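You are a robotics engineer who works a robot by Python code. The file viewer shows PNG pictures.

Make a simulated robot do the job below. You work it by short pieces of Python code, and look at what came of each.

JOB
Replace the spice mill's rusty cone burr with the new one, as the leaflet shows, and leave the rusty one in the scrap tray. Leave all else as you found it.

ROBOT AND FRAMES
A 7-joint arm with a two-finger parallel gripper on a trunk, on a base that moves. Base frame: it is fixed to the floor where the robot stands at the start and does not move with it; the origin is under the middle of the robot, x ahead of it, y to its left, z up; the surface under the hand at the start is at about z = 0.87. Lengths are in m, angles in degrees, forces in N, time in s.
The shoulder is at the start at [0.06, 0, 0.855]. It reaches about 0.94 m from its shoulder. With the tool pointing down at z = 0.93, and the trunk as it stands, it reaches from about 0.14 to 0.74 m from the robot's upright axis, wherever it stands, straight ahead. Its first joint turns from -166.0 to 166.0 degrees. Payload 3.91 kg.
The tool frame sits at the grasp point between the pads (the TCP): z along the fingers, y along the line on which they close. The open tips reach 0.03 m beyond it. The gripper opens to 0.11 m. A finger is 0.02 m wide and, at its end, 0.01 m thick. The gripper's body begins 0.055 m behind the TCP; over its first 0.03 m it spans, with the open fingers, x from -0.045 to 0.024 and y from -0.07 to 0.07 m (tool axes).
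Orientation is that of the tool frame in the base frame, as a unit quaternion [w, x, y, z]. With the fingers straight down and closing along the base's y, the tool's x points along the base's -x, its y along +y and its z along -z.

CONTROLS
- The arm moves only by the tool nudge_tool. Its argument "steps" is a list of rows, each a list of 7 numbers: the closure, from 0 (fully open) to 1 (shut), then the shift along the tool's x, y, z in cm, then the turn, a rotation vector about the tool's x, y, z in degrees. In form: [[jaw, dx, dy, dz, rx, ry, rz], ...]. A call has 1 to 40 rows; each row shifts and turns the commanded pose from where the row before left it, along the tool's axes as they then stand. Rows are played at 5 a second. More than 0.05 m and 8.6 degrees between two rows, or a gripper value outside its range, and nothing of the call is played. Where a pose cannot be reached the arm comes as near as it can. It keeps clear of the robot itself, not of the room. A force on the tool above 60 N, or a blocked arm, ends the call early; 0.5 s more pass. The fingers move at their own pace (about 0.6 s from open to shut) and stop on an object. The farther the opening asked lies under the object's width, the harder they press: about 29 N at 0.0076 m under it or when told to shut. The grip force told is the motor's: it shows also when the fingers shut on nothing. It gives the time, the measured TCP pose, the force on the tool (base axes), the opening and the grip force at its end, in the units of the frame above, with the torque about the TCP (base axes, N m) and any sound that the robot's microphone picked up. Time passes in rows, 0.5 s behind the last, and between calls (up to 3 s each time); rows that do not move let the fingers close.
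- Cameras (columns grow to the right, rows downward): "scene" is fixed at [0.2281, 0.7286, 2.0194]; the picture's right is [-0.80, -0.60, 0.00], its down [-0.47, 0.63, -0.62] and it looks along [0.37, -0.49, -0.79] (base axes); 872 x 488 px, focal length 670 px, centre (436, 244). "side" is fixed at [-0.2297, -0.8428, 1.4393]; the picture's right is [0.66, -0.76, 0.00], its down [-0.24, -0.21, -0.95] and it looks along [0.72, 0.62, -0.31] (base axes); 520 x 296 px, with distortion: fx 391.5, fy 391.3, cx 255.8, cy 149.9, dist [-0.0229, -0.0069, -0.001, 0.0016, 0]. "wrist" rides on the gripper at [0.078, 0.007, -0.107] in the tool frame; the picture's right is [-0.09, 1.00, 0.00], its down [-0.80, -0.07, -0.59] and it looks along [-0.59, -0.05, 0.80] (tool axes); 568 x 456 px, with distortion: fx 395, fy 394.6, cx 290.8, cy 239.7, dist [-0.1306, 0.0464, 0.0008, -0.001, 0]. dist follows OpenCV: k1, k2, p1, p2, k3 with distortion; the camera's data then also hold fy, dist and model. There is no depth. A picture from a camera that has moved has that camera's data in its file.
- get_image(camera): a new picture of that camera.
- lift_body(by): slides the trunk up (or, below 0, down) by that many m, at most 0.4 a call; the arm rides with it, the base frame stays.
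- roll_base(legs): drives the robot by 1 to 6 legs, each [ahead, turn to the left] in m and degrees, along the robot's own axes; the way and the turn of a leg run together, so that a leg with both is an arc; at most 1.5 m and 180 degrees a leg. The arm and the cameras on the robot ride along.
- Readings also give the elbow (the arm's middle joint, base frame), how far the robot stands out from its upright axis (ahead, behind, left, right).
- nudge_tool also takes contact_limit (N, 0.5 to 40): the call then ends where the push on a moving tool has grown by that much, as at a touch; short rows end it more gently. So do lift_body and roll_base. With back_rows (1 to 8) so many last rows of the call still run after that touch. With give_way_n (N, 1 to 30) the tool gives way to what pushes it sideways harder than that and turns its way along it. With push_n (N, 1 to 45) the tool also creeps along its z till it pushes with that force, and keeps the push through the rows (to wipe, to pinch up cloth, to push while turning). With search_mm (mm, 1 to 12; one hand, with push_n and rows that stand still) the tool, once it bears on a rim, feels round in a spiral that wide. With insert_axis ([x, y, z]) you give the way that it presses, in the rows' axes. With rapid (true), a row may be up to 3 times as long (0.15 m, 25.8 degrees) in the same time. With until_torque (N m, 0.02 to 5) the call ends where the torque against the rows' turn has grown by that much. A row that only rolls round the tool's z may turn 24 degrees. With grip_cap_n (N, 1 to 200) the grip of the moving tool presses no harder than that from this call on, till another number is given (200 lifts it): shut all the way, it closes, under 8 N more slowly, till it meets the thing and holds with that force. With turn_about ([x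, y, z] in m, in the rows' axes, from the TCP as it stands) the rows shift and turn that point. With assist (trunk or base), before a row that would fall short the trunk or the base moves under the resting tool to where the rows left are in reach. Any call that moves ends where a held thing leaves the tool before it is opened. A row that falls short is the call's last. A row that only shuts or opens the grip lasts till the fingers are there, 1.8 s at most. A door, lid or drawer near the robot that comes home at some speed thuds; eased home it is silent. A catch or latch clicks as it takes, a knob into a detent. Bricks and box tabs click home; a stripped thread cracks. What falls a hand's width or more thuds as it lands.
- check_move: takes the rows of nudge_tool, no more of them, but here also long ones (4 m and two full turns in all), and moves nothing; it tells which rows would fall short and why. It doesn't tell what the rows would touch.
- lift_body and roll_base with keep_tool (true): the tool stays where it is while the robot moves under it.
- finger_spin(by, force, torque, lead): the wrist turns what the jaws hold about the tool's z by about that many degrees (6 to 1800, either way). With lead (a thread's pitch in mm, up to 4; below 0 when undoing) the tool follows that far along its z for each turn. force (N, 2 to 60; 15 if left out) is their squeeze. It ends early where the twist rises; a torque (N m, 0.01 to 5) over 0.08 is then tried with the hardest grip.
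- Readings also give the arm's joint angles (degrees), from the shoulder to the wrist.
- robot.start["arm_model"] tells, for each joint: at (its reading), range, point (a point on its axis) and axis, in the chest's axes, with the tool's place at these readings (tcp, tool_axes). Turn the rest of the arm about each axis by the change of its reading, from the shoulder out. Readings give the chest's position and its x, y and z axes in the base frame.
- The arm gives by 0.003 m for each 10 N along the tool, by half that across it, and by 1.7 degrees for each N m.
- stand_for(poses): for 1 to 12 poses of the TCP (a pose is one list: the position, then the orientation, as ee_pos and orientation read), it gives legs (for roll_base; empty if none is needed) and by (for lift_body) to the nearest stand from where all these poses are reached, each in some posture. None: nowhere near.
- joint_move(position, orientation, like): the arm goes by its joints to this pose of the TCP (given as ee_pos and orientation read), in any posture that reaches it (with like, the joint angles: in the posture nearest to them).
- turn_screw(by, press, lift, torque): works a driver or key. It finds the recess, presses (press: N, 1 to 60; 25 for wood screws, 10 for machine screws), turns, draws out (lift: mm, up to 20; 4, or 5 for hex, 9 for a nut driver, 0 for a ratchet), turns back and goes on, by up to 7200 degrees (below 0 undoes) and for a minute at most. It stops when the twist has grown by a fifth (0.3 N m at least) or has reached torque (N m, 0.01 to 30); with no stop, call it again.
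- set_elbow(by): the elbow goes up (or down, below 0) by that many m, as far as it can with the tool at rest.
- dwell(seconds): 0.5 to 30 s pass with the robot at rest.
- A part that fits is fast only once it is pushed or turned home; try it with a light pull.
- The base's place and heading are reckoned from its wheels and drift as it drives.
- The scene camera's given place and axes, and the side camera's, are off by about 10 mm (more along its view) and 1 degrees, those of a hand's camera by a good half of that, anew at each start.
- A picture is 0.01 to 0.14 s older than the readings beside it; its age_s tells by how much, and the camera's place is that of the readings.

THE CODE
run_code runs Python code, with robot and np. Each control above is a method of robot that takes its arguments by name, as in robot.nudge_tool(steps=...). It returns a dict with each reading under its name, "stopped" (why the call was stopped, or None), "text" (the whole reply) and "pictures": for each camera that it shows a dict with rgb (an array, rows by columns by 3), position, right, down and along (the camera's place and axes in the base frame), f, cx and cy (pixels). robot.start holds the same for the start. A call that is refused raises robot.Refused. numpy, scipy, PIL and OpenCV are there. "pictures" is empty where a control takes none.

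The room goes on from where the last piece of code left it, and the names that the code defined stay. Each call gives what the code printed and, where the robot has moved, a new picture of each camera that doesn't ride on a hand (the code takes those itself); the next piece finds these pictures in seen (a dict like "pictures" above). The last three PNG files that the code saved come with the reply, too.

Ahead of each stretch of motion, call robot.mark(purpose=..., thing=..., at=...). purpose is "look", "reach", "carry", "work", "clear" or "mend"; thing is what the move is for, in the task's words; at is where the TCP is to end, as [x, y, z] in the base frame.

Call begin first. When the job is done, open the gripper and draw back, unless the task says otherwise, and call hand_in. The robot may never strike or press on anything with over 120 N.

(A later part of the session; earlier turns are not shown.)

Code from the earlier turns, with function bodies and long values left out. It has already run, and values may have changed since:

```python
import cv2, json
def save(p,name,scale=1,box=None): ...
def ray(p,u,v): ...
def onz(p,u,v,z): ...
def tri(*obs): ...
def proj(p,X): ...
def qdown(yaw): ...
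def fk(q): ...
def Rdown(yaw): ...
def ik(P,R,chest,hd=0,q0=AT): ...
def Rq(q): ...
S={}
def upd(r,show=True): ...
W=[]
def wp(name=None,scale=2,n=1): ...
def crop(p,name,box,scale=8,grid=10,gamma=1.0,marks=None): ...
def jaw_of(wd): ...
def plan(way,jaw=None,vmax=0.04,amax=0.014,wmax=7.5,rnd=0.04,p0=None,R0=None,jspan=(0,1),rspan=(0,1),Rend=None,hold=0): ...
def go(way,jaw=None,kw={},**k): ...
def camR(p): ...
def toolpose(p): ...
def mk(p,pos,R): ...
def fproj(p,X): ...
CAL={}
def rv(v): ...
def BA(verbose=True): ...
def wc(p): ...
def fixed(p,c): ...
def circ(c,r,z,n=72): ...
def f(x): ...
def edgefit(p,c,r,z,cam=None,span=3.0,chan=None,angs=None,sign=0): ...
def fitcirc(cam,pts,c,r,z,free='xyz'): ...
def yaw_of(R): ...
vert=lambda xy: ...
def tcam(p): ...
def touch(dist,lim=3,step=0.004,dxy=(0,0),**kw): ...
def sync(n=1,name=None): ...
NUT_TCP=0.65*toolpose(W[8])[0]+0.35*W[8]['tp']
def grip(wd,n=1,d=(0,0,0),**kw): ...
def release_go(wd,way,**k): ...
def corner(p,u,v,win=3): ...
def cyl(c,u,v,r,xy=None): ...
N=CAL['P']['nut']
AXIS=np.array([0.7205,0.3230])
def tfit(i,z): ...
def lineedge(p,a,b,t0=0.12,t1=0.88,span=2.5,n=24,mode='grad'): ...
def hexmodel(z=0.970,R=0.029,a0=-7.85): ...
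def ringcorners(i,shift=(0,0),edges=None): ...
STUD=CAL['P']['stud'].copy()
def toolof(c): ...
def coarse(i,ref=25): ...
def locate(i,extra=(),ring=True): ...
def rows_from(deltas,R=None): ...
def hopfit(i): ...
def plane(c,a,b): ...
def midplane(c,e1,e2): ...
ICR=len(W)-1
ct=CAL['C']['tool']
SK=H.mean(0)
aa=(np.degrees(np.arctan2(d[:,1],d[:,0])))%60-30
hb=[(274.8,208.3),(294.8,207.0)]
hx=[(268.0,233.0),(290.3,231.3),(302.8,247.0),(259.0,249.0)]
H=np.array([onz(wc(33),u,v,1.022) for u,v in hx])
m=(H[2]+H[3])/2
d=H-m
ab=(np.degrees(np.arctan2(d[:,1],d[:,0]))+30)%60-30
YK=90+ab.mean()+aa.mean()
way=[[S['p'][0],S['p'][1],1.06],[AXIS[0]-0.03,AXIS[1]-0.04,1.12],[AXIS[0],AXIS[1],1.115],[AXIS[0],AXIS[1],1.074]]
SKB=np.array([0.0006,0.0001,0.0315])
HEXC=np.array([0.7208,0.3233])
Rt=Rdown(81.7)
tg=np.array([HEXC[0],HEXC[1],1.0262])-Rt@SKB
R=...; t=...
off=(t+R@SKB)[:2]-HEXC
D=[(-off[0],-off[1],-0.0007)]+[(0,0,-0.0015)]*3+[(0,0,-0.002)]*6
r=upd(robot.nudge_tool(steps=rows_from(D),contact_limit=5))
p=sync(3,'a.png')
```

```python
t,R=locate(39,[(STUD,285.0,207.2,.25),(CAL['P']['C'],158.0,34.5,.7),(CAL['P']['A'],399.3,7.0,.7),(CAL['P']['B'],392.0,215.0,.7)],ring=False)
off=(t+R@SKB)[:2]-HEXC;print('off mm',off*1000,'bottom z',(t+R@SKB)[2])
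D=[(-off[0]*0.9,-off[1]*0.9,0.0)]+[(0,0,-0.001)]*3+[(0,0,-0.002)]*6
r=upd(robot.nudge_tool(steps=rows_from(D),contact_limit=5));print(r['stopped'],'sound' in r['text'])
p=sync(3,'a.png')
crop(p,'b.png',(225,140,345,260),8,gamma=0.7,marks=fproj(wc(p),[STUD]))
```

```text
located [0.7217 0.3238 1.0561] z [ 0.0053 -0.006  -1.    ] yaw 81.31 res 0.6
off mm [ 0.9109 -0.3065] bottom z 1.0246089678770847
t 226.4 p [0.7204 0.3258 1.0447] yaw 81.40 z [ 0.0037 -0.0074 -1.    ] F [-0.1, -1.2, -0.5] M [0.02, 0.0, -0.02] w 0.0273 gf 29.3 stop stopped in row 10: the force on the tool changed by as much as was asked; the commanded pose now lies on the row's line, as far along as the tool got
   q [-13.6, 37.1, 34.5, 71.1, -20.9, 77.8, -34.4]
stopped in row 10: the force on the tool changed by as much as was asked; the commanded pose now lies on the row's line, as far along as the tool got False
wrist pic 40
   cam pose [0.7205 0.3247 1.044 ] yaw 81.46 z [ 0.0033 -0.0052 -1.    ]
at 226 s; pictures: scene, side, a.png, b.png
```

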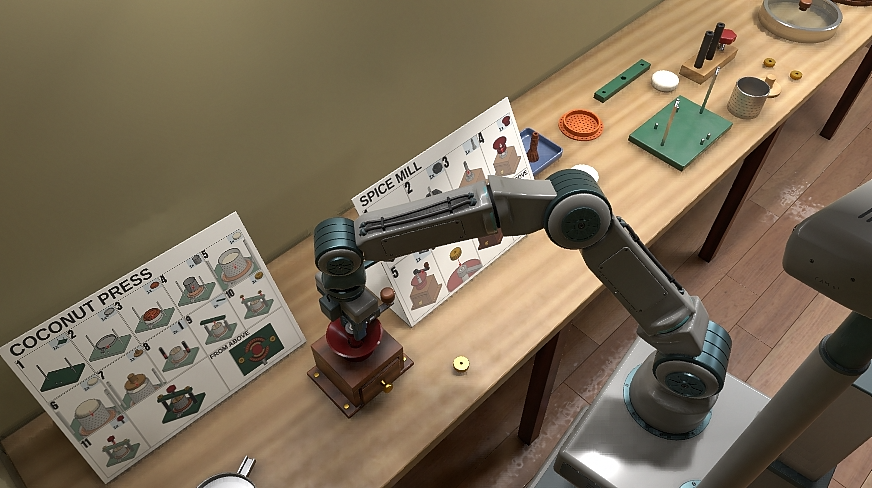

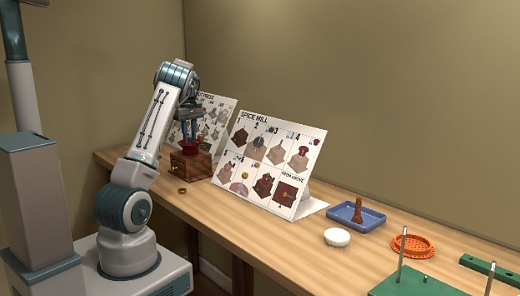

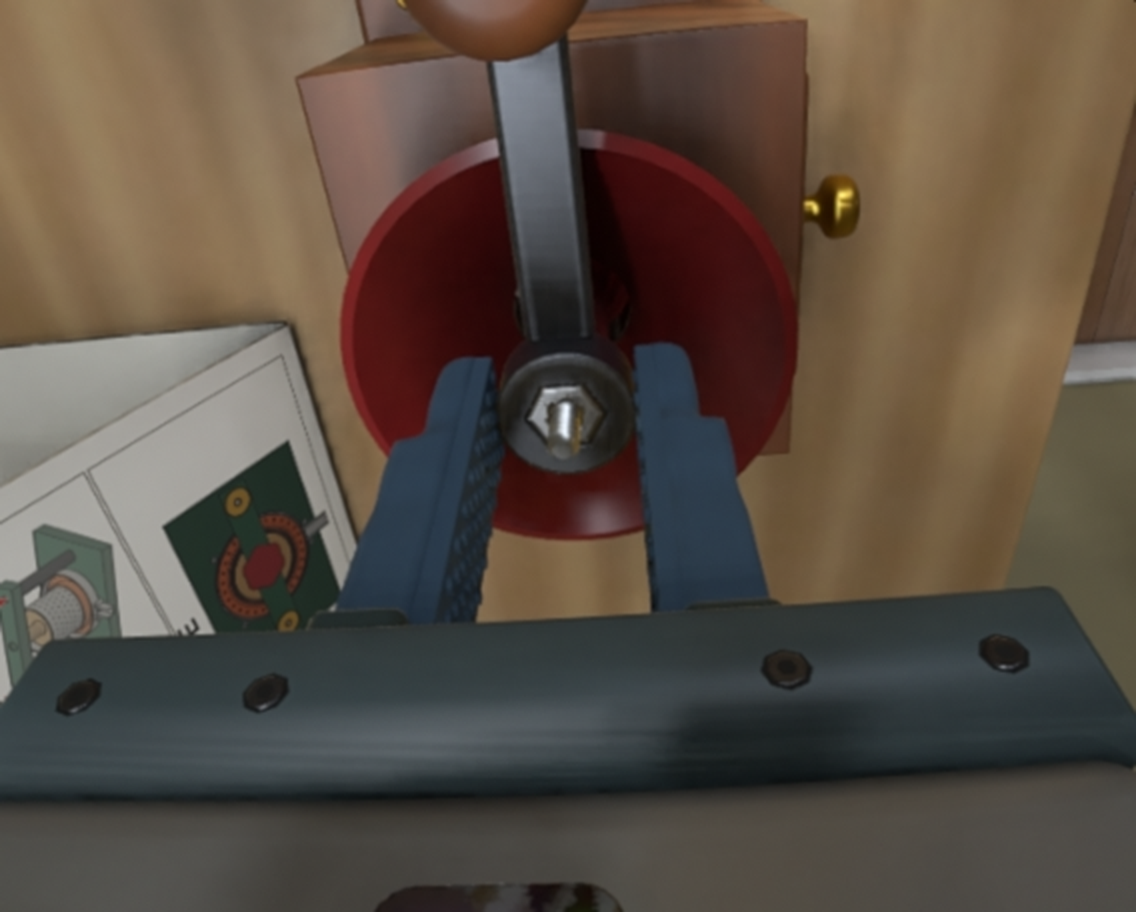

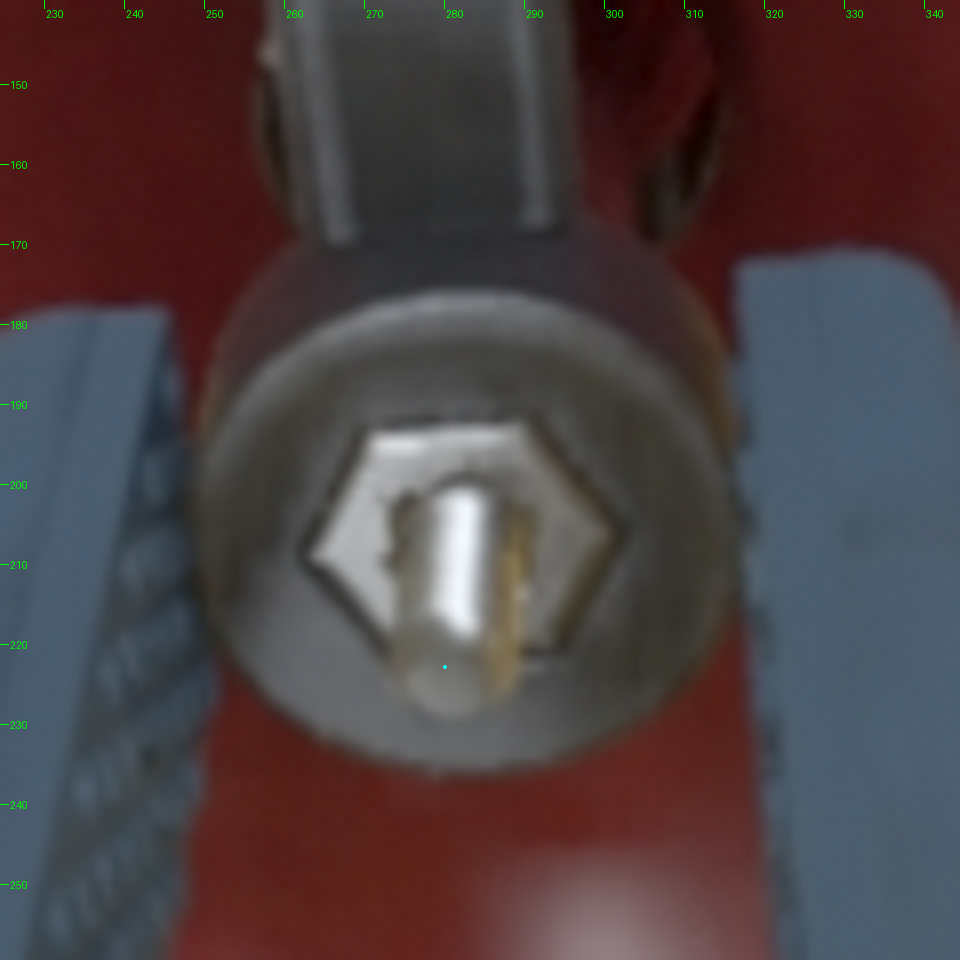

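```python
robot.mark(purpose='clear',thing='crank',at=[0.72,0.323,1.10])
pp,RR=S['p'].copy(),S['R'].copy()
r=grip(0.046);S['p'],S['R']=pp,RR
p=wp('c.png',2,2);IK=len(W)-1
robot.mark(purpose='reach',thing='thumb nut',at=[0.5728,0.2,0.9064])
way=[[pp[0],pp[1],1.125],[NUT_TCP[0],NUT_TCP[1],1.08],[NUT_TCP[0],NUT_TCP[1],0.935]]
r=go(way,Rend=Rdown(82.4),rnd=0.055,vmax=0.035,amax=0.008,hold=1)
p=sync(3,'a.png')
crop(p,'b.png',(225,110,345,230),8,gamma=0.7,marks=fproj(wc(p),circ(NUT_TCP,0.015,0.884,24)))
```

```text
t 226.9 p [0.7204 0.326  1.0445] yaw 81.40 z [ 0.0024 -0.0059 -1.    ] F [-0.6, 0.1, -0.3] M [0.02, 0.01, 0.0] w 0.0463 gf 0.0 stop None
   q [-13.6, 37.1, 34.5, 71.1, -20.9, 77.8, -34.4]
wrist pic 41
t 230.4 p [0.5736 0.1982 0.9348] yaw 82.30 z [ 0.003   0.0026 -1.    ] F [0.5, 0.8, -0.2] M [-0.04, -0.03, -0.03] w 0.0463 gf 0.1 stop None
   q [0.0, 16.2, 34.3, 122.3, -12.8, 44.8, -39.9]
   rows 17 err mm [ 0.8161 -1.7923 -0.2   ]
wrist pic 42
   cam pose [0.5728 0.1993 0.9347] yaw 82.34 z [ 0.0027  0.0029 -1.    ]
at 230 s; pictures: scene, side, c.png, a.png, b.png
```

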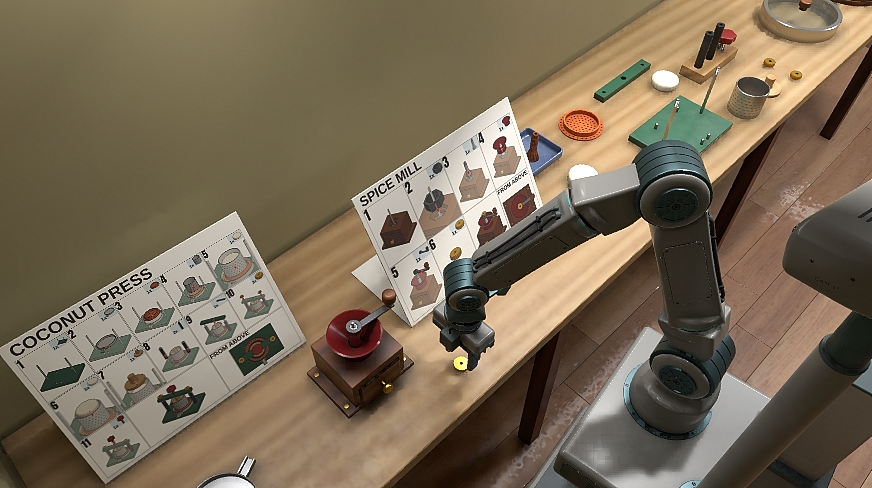

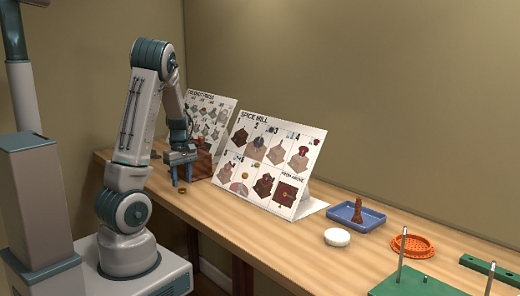

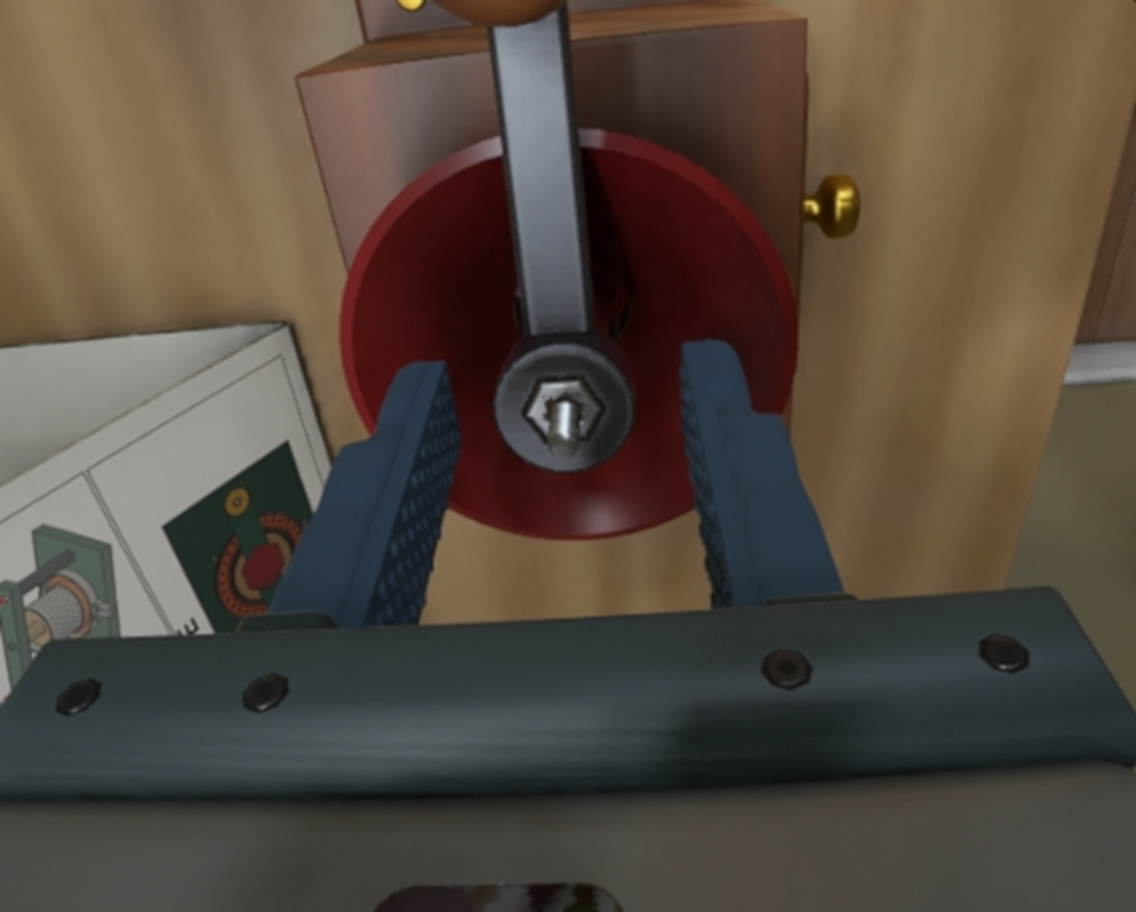

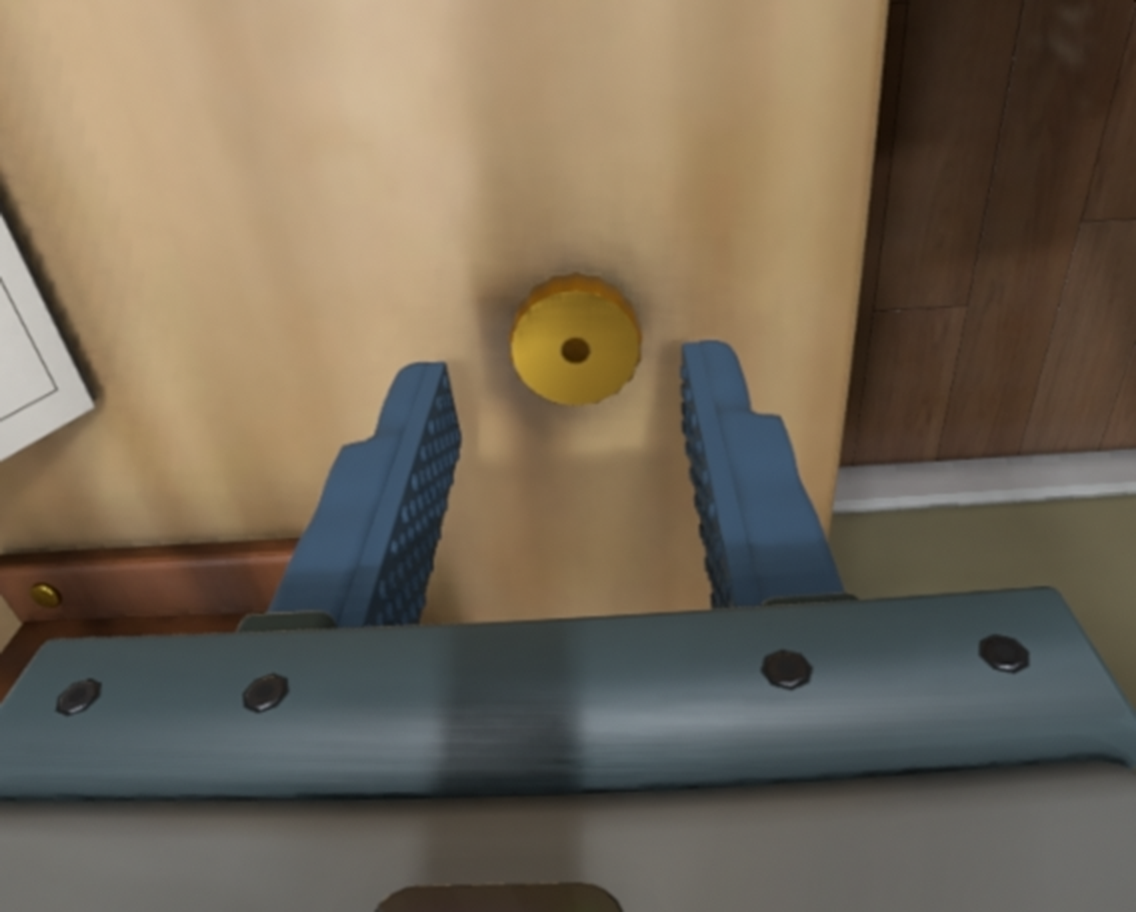

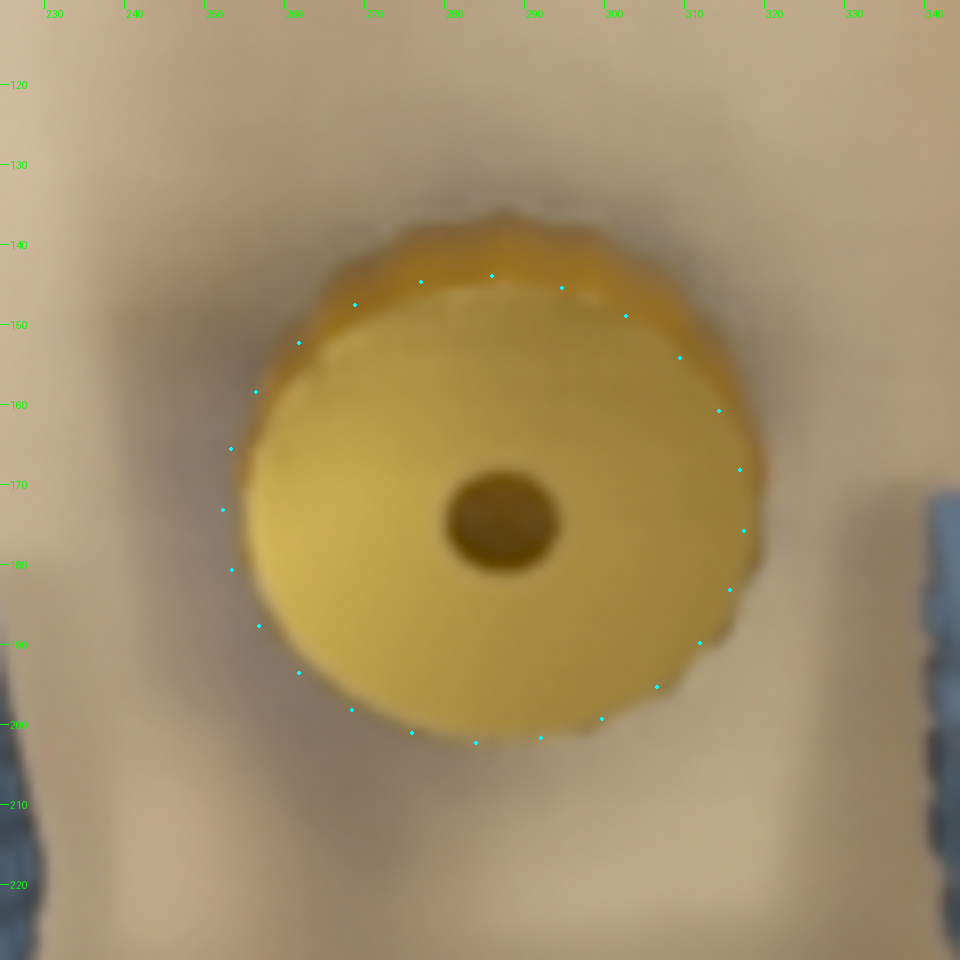

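```python
m=onz(wc(42),287.3,174.7,0.884);print(m)
S['p']=toolpose(W[42])[0]
r=go([[m[0],m[1],0.906]],Rend=Rdown(82.4),vmax=0.012,amax=0.006,hold=1)
r=grip(0.023,2)
p=sync(3);INU=len(W)-1
def holefit(i,z=0.022):
    ct=tcam(W[i]);g=W[i]['rgb'][190:225,265:300].astype(float).sum(2)
    bg=np.median(g);mk_=np.clip((bg-g)/(bg-np.percentile(g,5)),0,1)>0.5
    n,lab,st,ce=cv2.connectedComponentsWithStats(mk_.astype(np.uint8));k=1+np.argmin([np.hypot(*(c-[17.5,16]))+(0 if s[4]>60 else 99) for c,s in zip(ce[1:],st[1:])])
    u,v=ce[k]+[265,190];return (round(u,1),round(v,1)),onz(ct,u,v,z)
print(holefit(INU,S['p'][2]-0.884))
crop(p,'c.png',(225,140,345,260),6,gamma=0.7)
robot.mark(purpose='carry',thing='thumb nut',at=[0.7207,0.323,1.066])
way=[[S['p'][0],S['p'][1],1.07],[AXIS[0]-0.04,AXIS[1]-0.02,1.125],[STUD[0],STUD[1],1.118],[STUD[0],STUD[1],1.078]]
r=go(way,Rend=Rdown(82.4),rnd=0.07,vmax=0.032,amax=0.006,hold=2)
p=sync(4)
crop(p,'a.png',(225,130,345,250),8,gamma=0.7,marks=fproj(wc(p),[STUD]))
crop(p,'b.png',(140,0,420,240),4,gamma=0.7,marks=fproj(wc(p),[CAL['P'][k] for k in 'ABCD']))
```

```text
[0.5717 0.2003 0.884 ]
t 231.8 p [0.5733 0.2005 0.905 ] yaw 82.46 z [-0.0043 -0.0011 -1.    ] F [1.0, -0.7, -0.5] M [0.01, -0.02, -0.02] w 0.0463 gf 0.1 stop None
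   q [-2.1, 19.7, 32.6, 123.7, -16.1, 41.0, -36.9]
   rows 6 err mm [ 1.5535  0.1789 -1.    ]
t 232.6 p [0.5734 0.2008 0.905 ] yaw 82.46 z [-0.0043 -0.0011 -1.    ] F [1.1, 0.0, -0.7] M [0.01, 0.02, -0.02] w 0.0293 gf 22.8 stop None
   q [-2.2, 19.7, 32.5, 123.6, -16.1, 41.0, -36.8]
wrist pic 43
   cam pose [0.5718 0.1994 0.906 ] yaw 82.39 z [-0.0029 -0.0034 -1.    ]
((np.float64(282.6), np.float64(207.6)), array([-0.0004, -0.0001,  0.0216]))
t 236.7 p [0.7206 0.3244 1.0783] yaw 82.30 z [-0.0013  0.0015 -1.    ] F [-0.7, 0.8, -1.0] M [0.03, 0.0, -0.01] w 0.0293 gf 22.3 stop None
   q [-13.7, 36.5, 35.4, 66.6, -20.3, 82.8, -36.2]
   rows 20 err mm [-0.0614  1.3672  0.3   ]
wrist pic 44
   cam pose [0.7209 0.325  1.0777] yaw 82.40 z [ 0.0001 -0.0002 -1.    ]
at 237 s; pictures: scene, side, c.png, a.png, b.png
```

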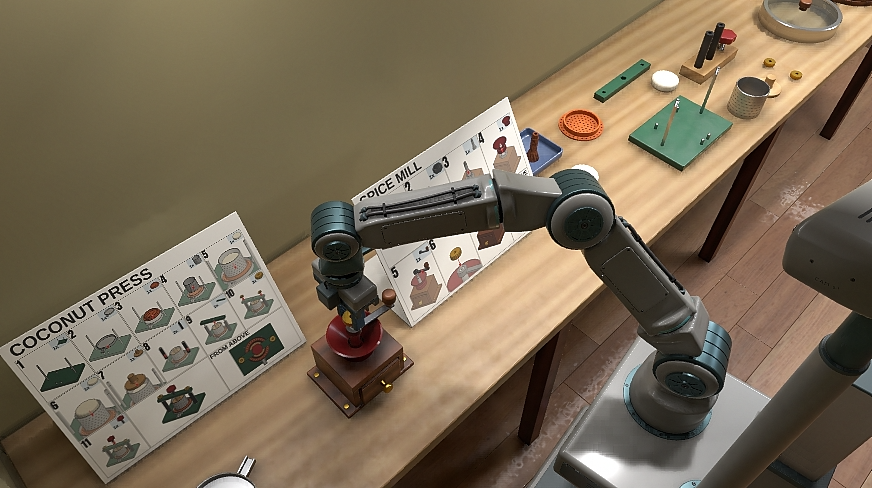

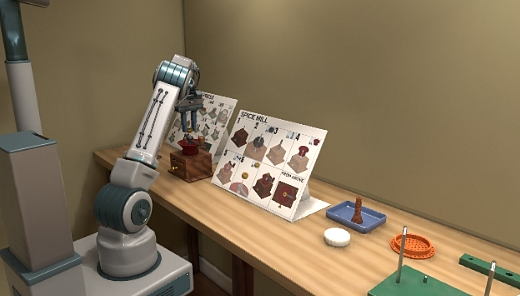

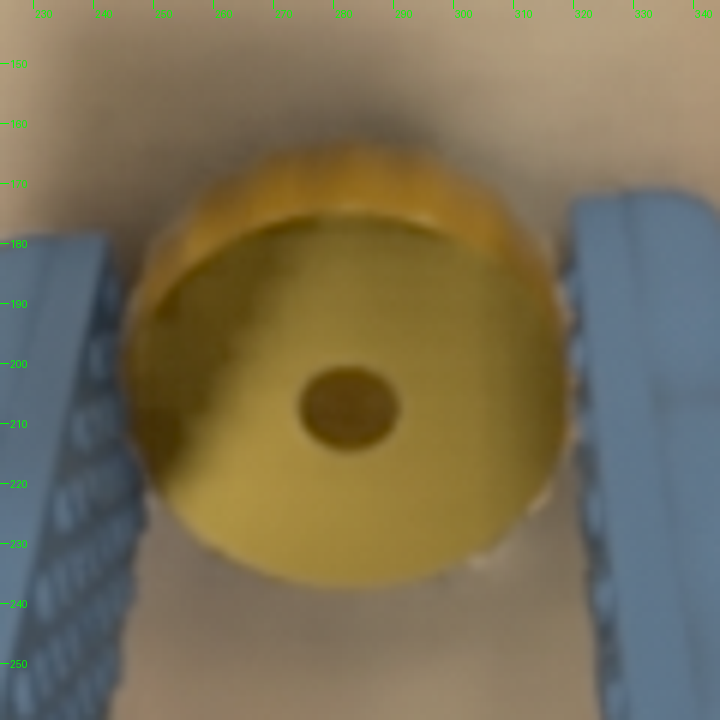

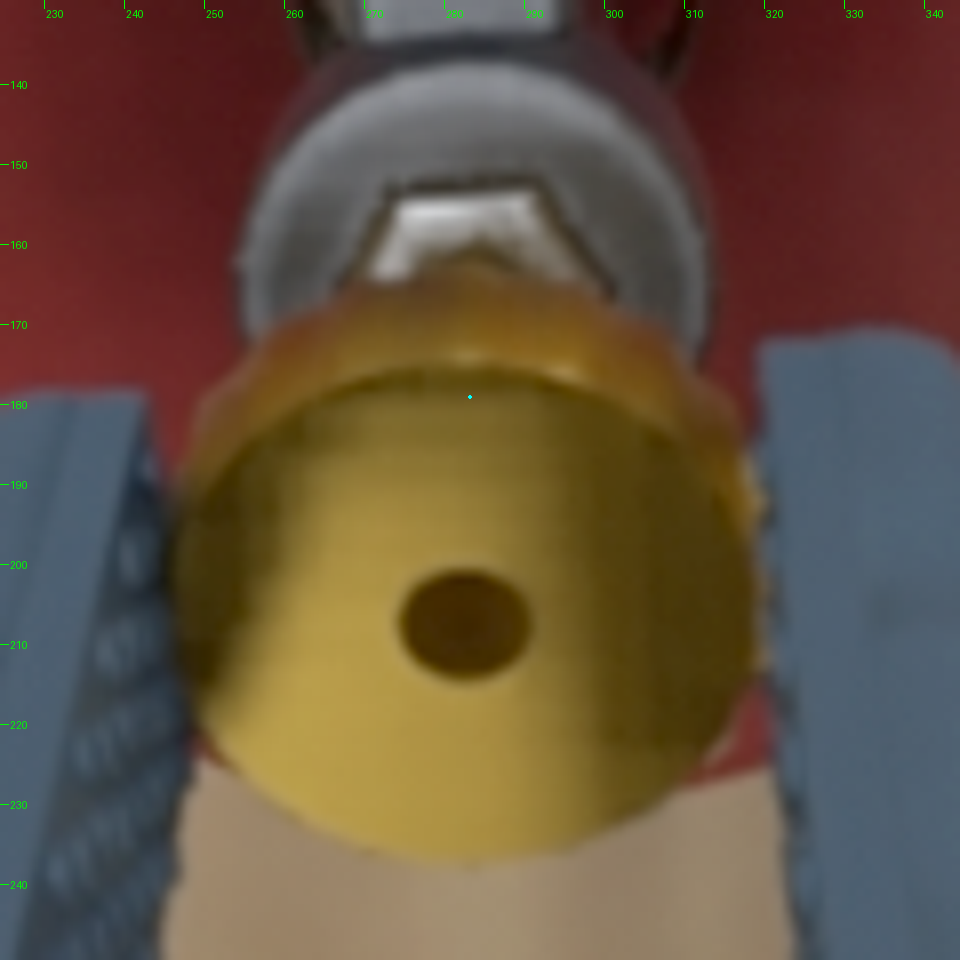

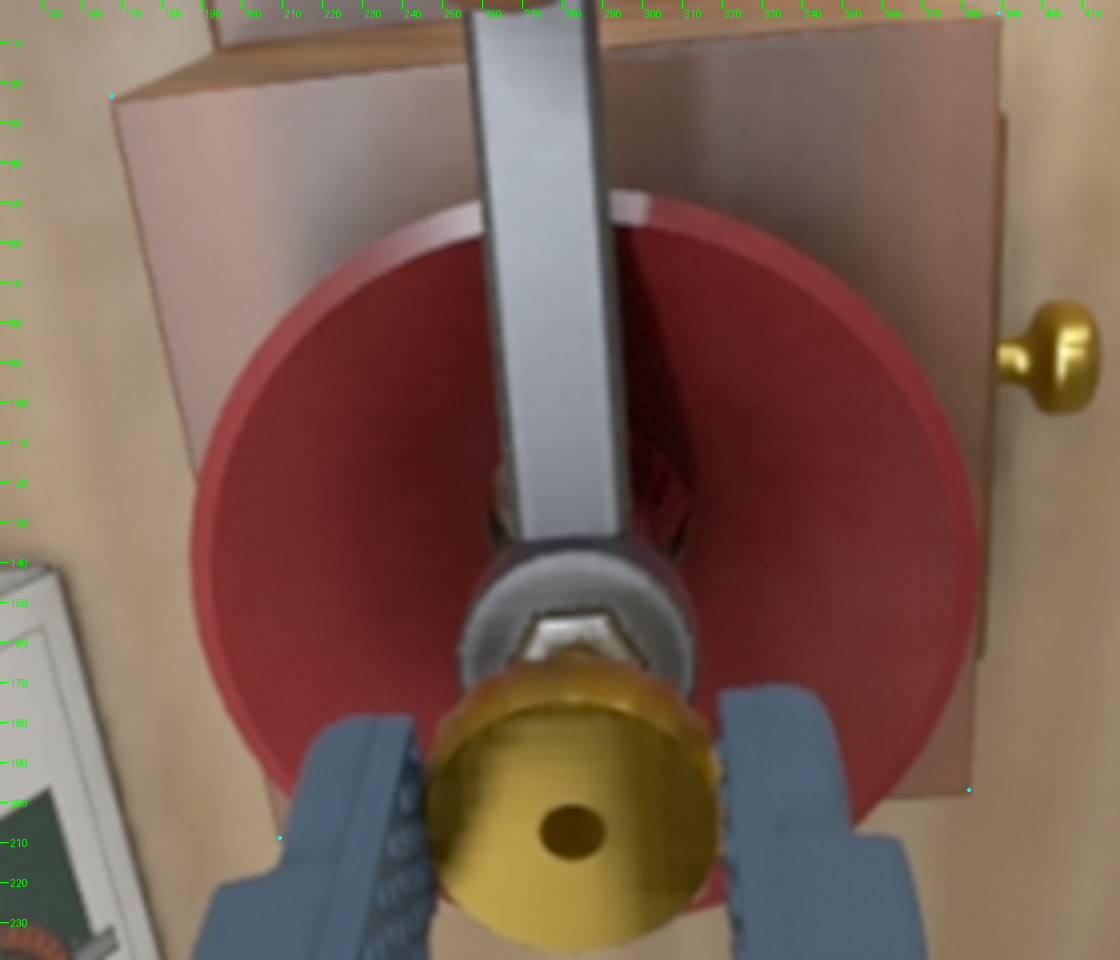

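```python
def boxlines(i):
    """corners C, A, B of the box top from its edges, for the camera on the crank's side"""
    p=W[i];P=CAL['P'];c=wc(p);uv={k:fproj(c,P[k])[0] for k in 'ABCD'};ref=W[44];R44={'C':(167.3,24.5),'A':(389.4,3.4),'B':(381.9,198.0)};out=[]
    for k,(u,v) in R44.items():
        u0,v0=int(round(u)),int(round(v));vt=max(v0-7,0);T=ref['rgb'][vt:v0+8,u0-7:u0+8].astype(np.float32)
        x0,y0=int(uv[k][0])-16,max(int(uv[k][1])-16,0);I=p['rgb'][y0:y0+33,x0:x0+33].astype(np.float32)
        T=cv2.resize(T,None,fx=8,fy=8,interpolation=cv2.INTER_CUBIC);I=cv2.resize(I,None,fx=8,fy=8,interpolation=cv2.INTER_CUBIC)
        m=cv2.matchTemplate(I,T,cv2.TM_CCOEFF_NORMED);y,x=np.unravel_index(m.argmax(),m.shape)
        out.append((P[k],x0+x/8+7+u-u0,y0+y/8+(v0-vt)+v-v0,.4));print('   ',k,np.round(out[-1][1:3],1),round(float(m.max()),2))
    return out
t,R=locate(44,boxlines(44),ring=False)
NBT=np.array([-0.0004,-0.0001,0.0356]);off=t+R@NBT-STUD;print('off mm',off*1000)
D=[(-off[0]/2,-off[1]/2,-0.0015),(-off[0]/2,-off[1]/2,-0.0015),(0,0,-(off[2]-0.005)),(0,0,0)]
r=upd(robot.nudge_tool(steps=rows_from(D)))
p=sync(4);i=len(W)-1
t,R=locate(i,boxlines(i),ring=False);off=t+R@NBT-STUD;print('off mm',off*1000)
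crop(p,'b.png',(140,0,420,240),4,gamma=0.7,marks=fproj(wc(i),[CAL['P'][k] for k in 'ABCD']))
```

```text
C [167.3  24.5] 1.0
    A [389.4   3.4] 1.0
    B [381.9 198. ] 1.0
   located [0.7208 0.3246 1.0773] z [ 0.0001 -0.0004 -1.    ] yaw 82.39 res 0.7
off mm [0.2905 1.9214 5.4784]
t 237.7 p [0.7211 0.3215 1.0754] yaw 82.30 z [-0.0013  0.0015 -1.    ] F [0.0, -0.3, -0.8] M [-0.01, 0.0, -0.01] w 0.0293 gf 22.7 stop None
   q [-13.3, 36.3, 35.4, 67.5, -20.2, 82.2, -36.3]
wrist pic 45
   cam pose [0.7205 0.3223 1.0747] yaw 82.33 z [-0.0021  0.0006 -1.    ]
    C [167.   29.8] 0.99
    A [391.    8.6] 0.99
    B [383.2 203.5] 0.99
   located [0.721  0.3221 1.074 ] z [-0.0019  0.0004 -1.    ] yaw 82.34 res 1.4
off mm [ 0.4492 -0.4959  2.1697]
at 238 s; pictures: scene, side, b.png
```

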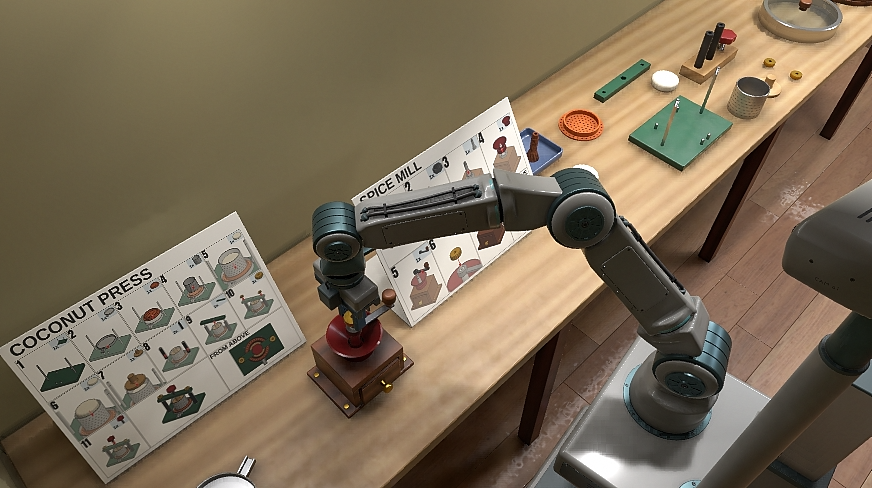

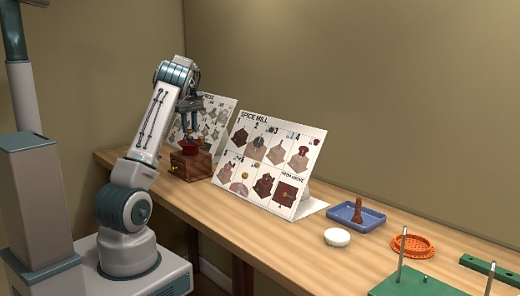

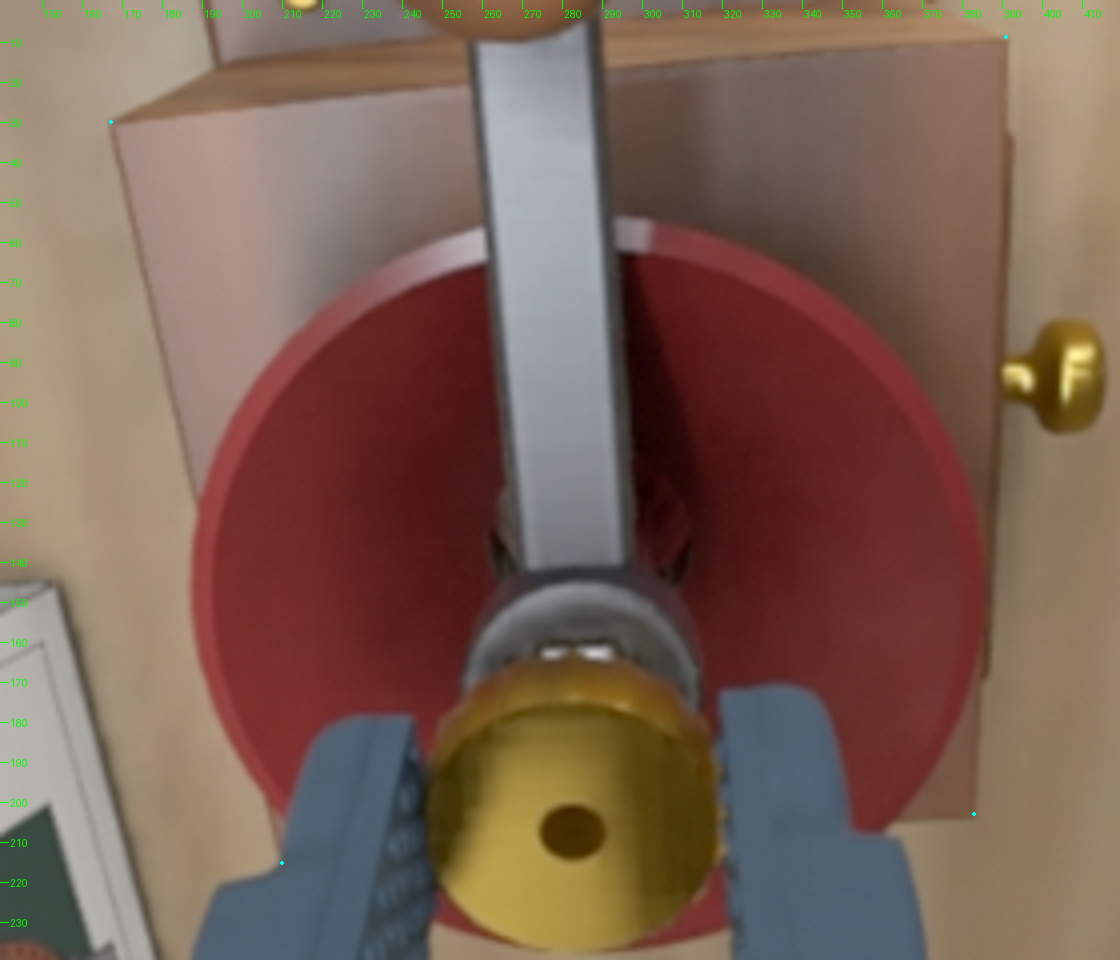

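```python
D=[(-off[0]*0.6,-off[1]*0.6,-0.001)]+[(0,0,-0.001)]*3+[(0,0,-0.0015)]*6
r=upd(robot.nudge_tool(steps=rows_from(D),contact_limit=4));print(r['stopped'],'sound' in r['text'])
p=sync(4);i=len(W)-1
t,R=locate(i,boxlines(i),ring=False);off=t+R@NBT-STUD;print('off mm',off*1000, holefit(i,0.0216))
crop(p,'a.png',(225,130,345,250),8,gamma=0.6)
```

```text
t 239.5 p [0.7209 0.3218 1.0712] yaw 82.30 z [-0.0013  0.0015 -1.    ] F [0.4, 1.1, 0.4] M [0.05, -0.04, 0.04] w 0.0293 gf 22.9 stop stopped in row 6: the force on the tool changed by as much as was asked; the commanded pose now lies on the row's line, as far along as the tool got
   q [-13.2, 36.2, 35.3, 68.1, -20.2, 81.5, -36.3]
stopped in row 6: the force on the tool changed by as much as was asked; the commanded pose now lies on the row's line, as far along as the tool got False
wrist pic 46
   cam pose [0.7192 0.3232 1.0711] yaw 82.52 z [ 0.0005  0.0008 -1.    ]
    C [164.3  29.9] 0.99
    A [391.8   8.6] 0.99
    B [383.4 205.6] 0.99
   located [0.7203 0.3226 1.0704] z [ 0.0006  0.0007 -1.    ] yaw 82.49 res 0.9
off mm [-0.1915  0.0236 -1.3802] ((np.float64(283.0), np.float64(207.5)), array([-0.0004,  0.0001,  0.0216]))
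at 239 s; pictures: scene, side, a.png
```

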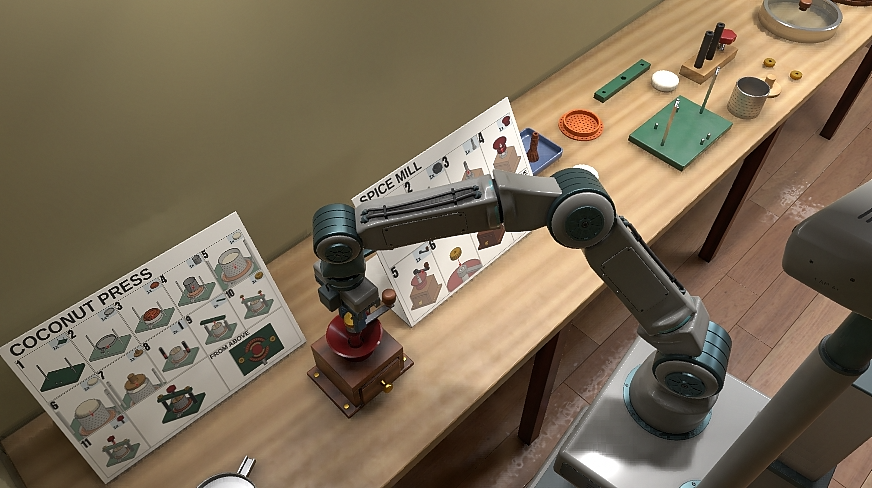

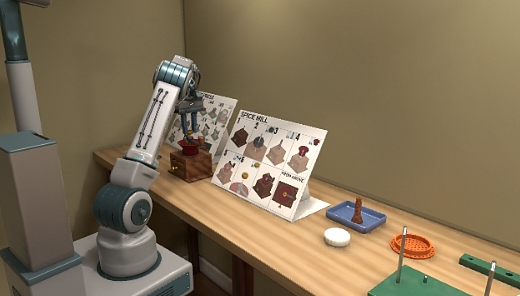

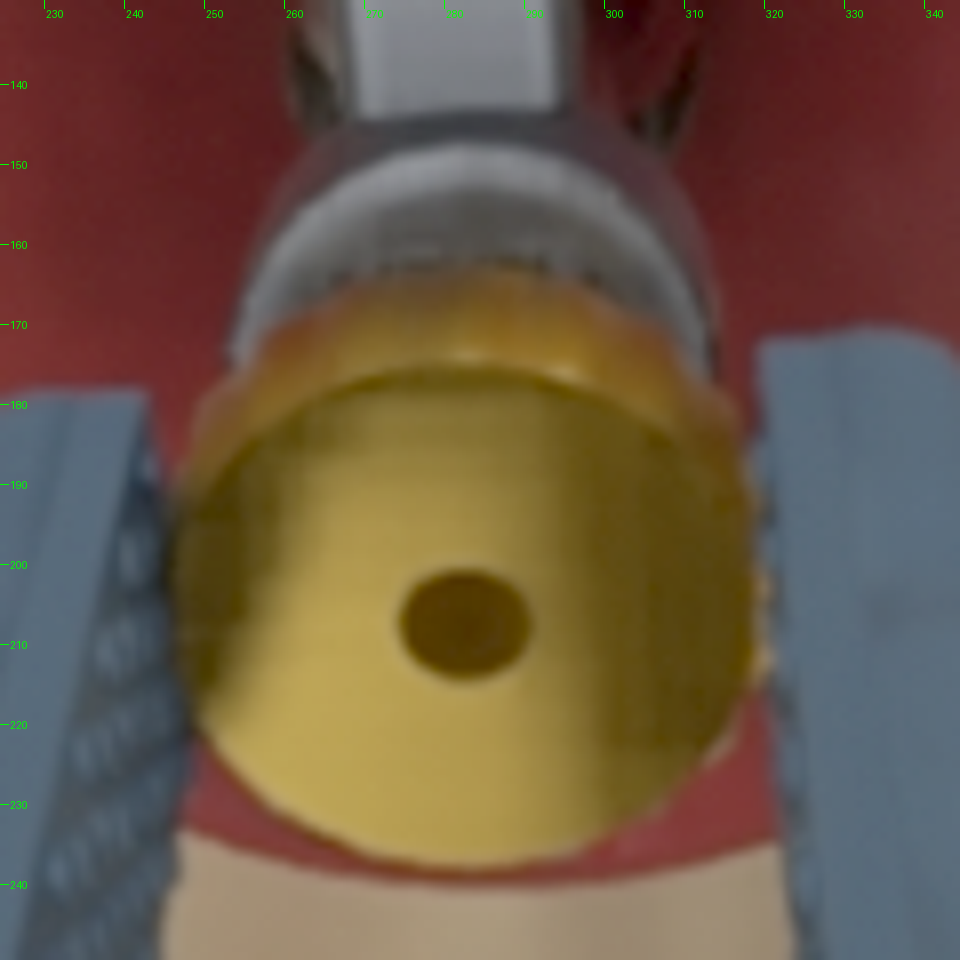

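```python
robot.mark(purpose='work',thing='thumb nut',at=[0.7206,0.323,1.062])
rows=[[S['jaw'],0,0,0,0,0,a] for a in [8,14]+[18]*8+[10,4]]
print(robot.check_move(steps=rows)['text'])
r=upd(robot.nudge_tool(steps=rows,push_n=4));print(r['text'])
p=sync(4,'b.png');i=len(W)-1
print(holefit(i,0.0216))
crop(p,'a.png',(225,130,345,250),8,gamma=0.6)
```

```text
every row is in reach
t 242.3 p [0.7215 0.3215 1.0658] yaw -97.54 z [ 0.0004  0.0056 -1.    ] F [0.1, 2.9, -0.4] M [0.13, 0.0, 0.01] w 0.0293 gf 23.4 stop None
   q [-34.9, 32.5, -2.9, 69.0, 1.9, 78.2, 129.6]
t: 242.3
ee_pos: [0.7215, 0.3215, 1.0658]
orientation: [-0.002, 0.752, 0.659, 0.002]
contact_force: [0.1, 2.9, -0.4]
moment: [0.13, 0.0, 0.01]
gripper_width: 0.0293
gripper_force: 23.4
joint angles: [-34.9, 32.5, -2.9, 69.0, 1.9, 78.2, 129.6]
elbow: [0.423, 0.1354, 1.3026]
joints allow a turn about the tool's z of: [50.0, -330.0]
trunk travel left (down, up): [-0.45, 0.16]
robot x, y, heading: [0.1659, -0.0031, -0.1]
stands out: [0.61, 0.25, 0.425, 0.258]
chest position: [0.1698, 0.0002, 1.0047]
chest axes: [[1.0, 0.0007, -0.0001], [-0.0007, 1.0, -0.0006], [0.0001, 0.0006, 1.0]]
wrist pic 47
   cam pose [0.7194 0.3215 1.0671] yaw -97.47 z [ 0.0028  0.0069 -1.    ]
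((np.float64(282.4), np.float64(207.6)), array([-0.0004, -0.0001,  0.0216]))
at 242 s; pictures: scene, side, b.png, a.png
```

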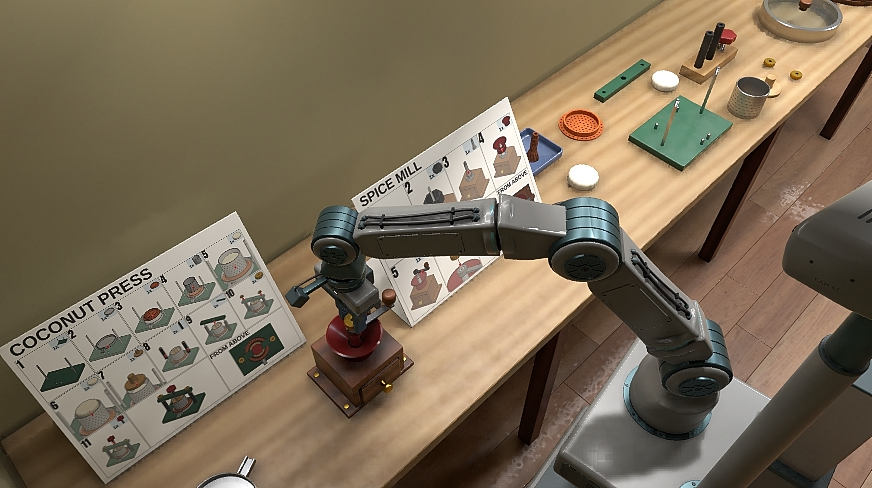

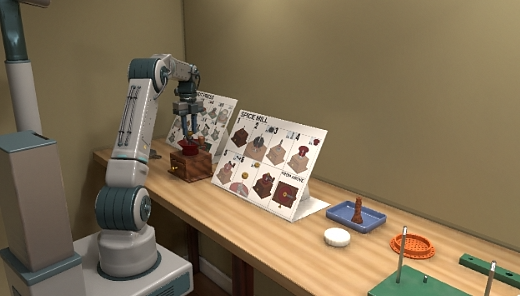

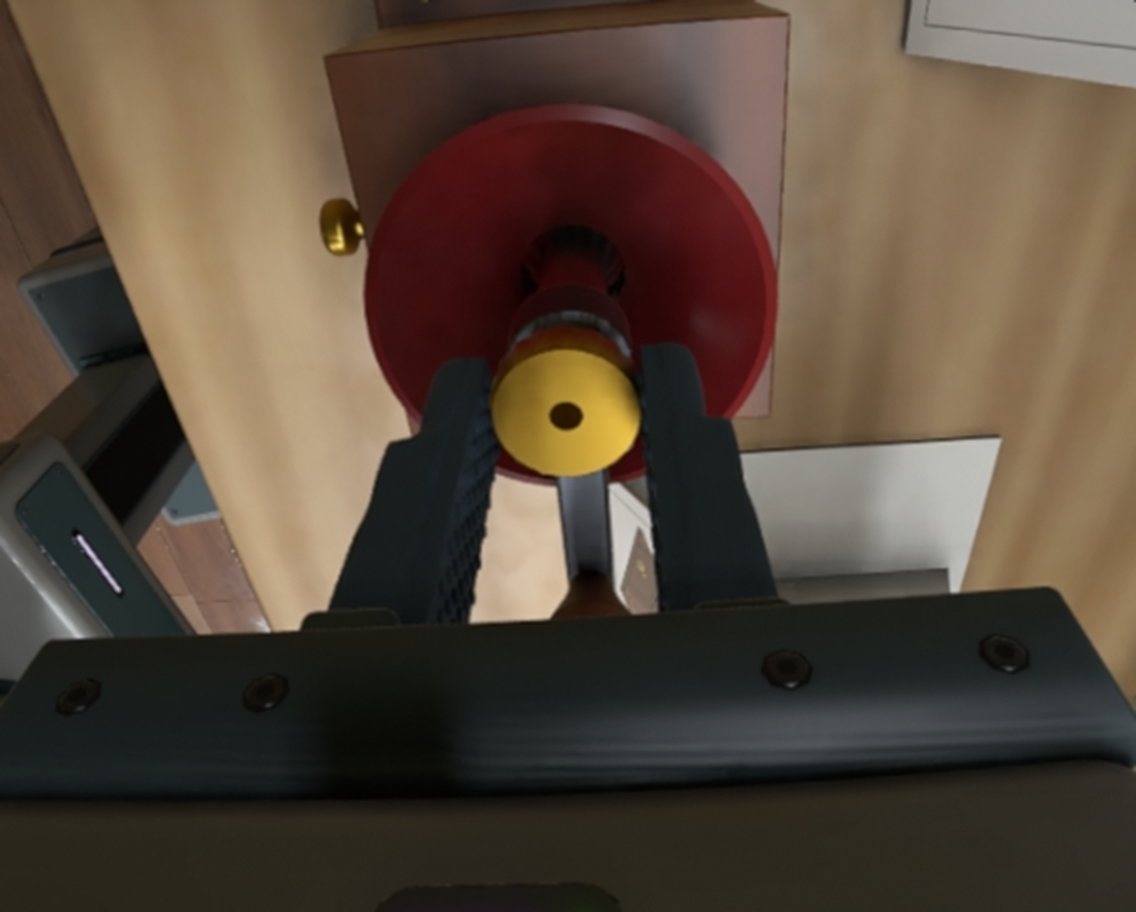

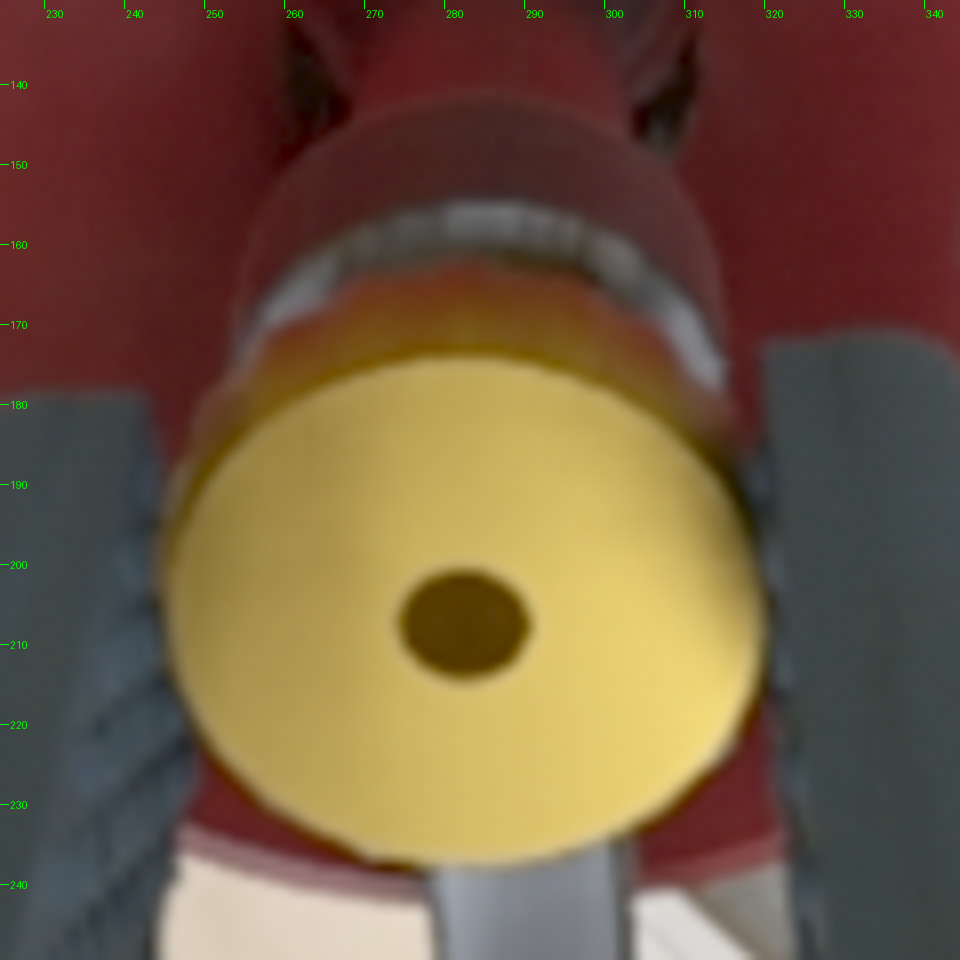

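```python
r=upd(robot.finger_spin(by=1800,force=15,torque=0.4,lead=1.0));print(r['text'])
p=sync(4,'b.png');i=len(W)-1
crop(p,'a.png',(225,130,345,250),8,gamma=0.6,marks=np.r_[fproj(wc(p),circ(N,0.015,1.040,24)),fproj(wc(p),[[STUD[0],STUD[1],1.040]])])
```

```text
t 308.4 p [0.7211 0.325  1.062 ] yaw -128.20 z [ 0.0037  0.0107 -0.9999] F [1.1, 0.4, -0.2] M [-0.02, 0.02, 0.01] w 0.0458 gf 0.0 stop None
   q [-44.7, 33.8, -19.2, 69.3, 11.2, 78.1, 154.4]
t: 308.4
ee_pos: [0.7211, 0.325, 1.062]
orientation: [-0.004, 0.9, 0.437, 0.004]
contact_force: [1.1, 0.4, -0.2]
mean force: [-0.19, 0.07, -0.01]
moment: [-0.02, 0.02, 0.01]
gripper_width: 0.0458
gripper_force: 0.0
joint angles: [-44.7, 33.8, -19.2, 69.3, 11.2, 78.1, 154.4]
elbow: [0.4115, 0.1583, 1.303]
trunk travel left (down, up): [-0.45, 0.16]
robot x, y, heading: [0.1659, -0.0031, -0.1]
stands out: [0.63, 0.25, 0.406, 0.258]
chest position: [0.1697, -0.0001, 1.0047]
chest axes: [[1.0, 0.0007, -0.0001], [-0.0007, 1.0, -0.0002], [0.0001, 0.0002, 1.0]]
fingers rolled: 1110.0
strokes: 7
wrist pic 48
   cam pose [0.72   0.3222 1.063 ] yaw -128.06 z [ 0.0043  0.0113 -0.9999]
at 308 s; pictures: scene, side, b.png, a.png
```

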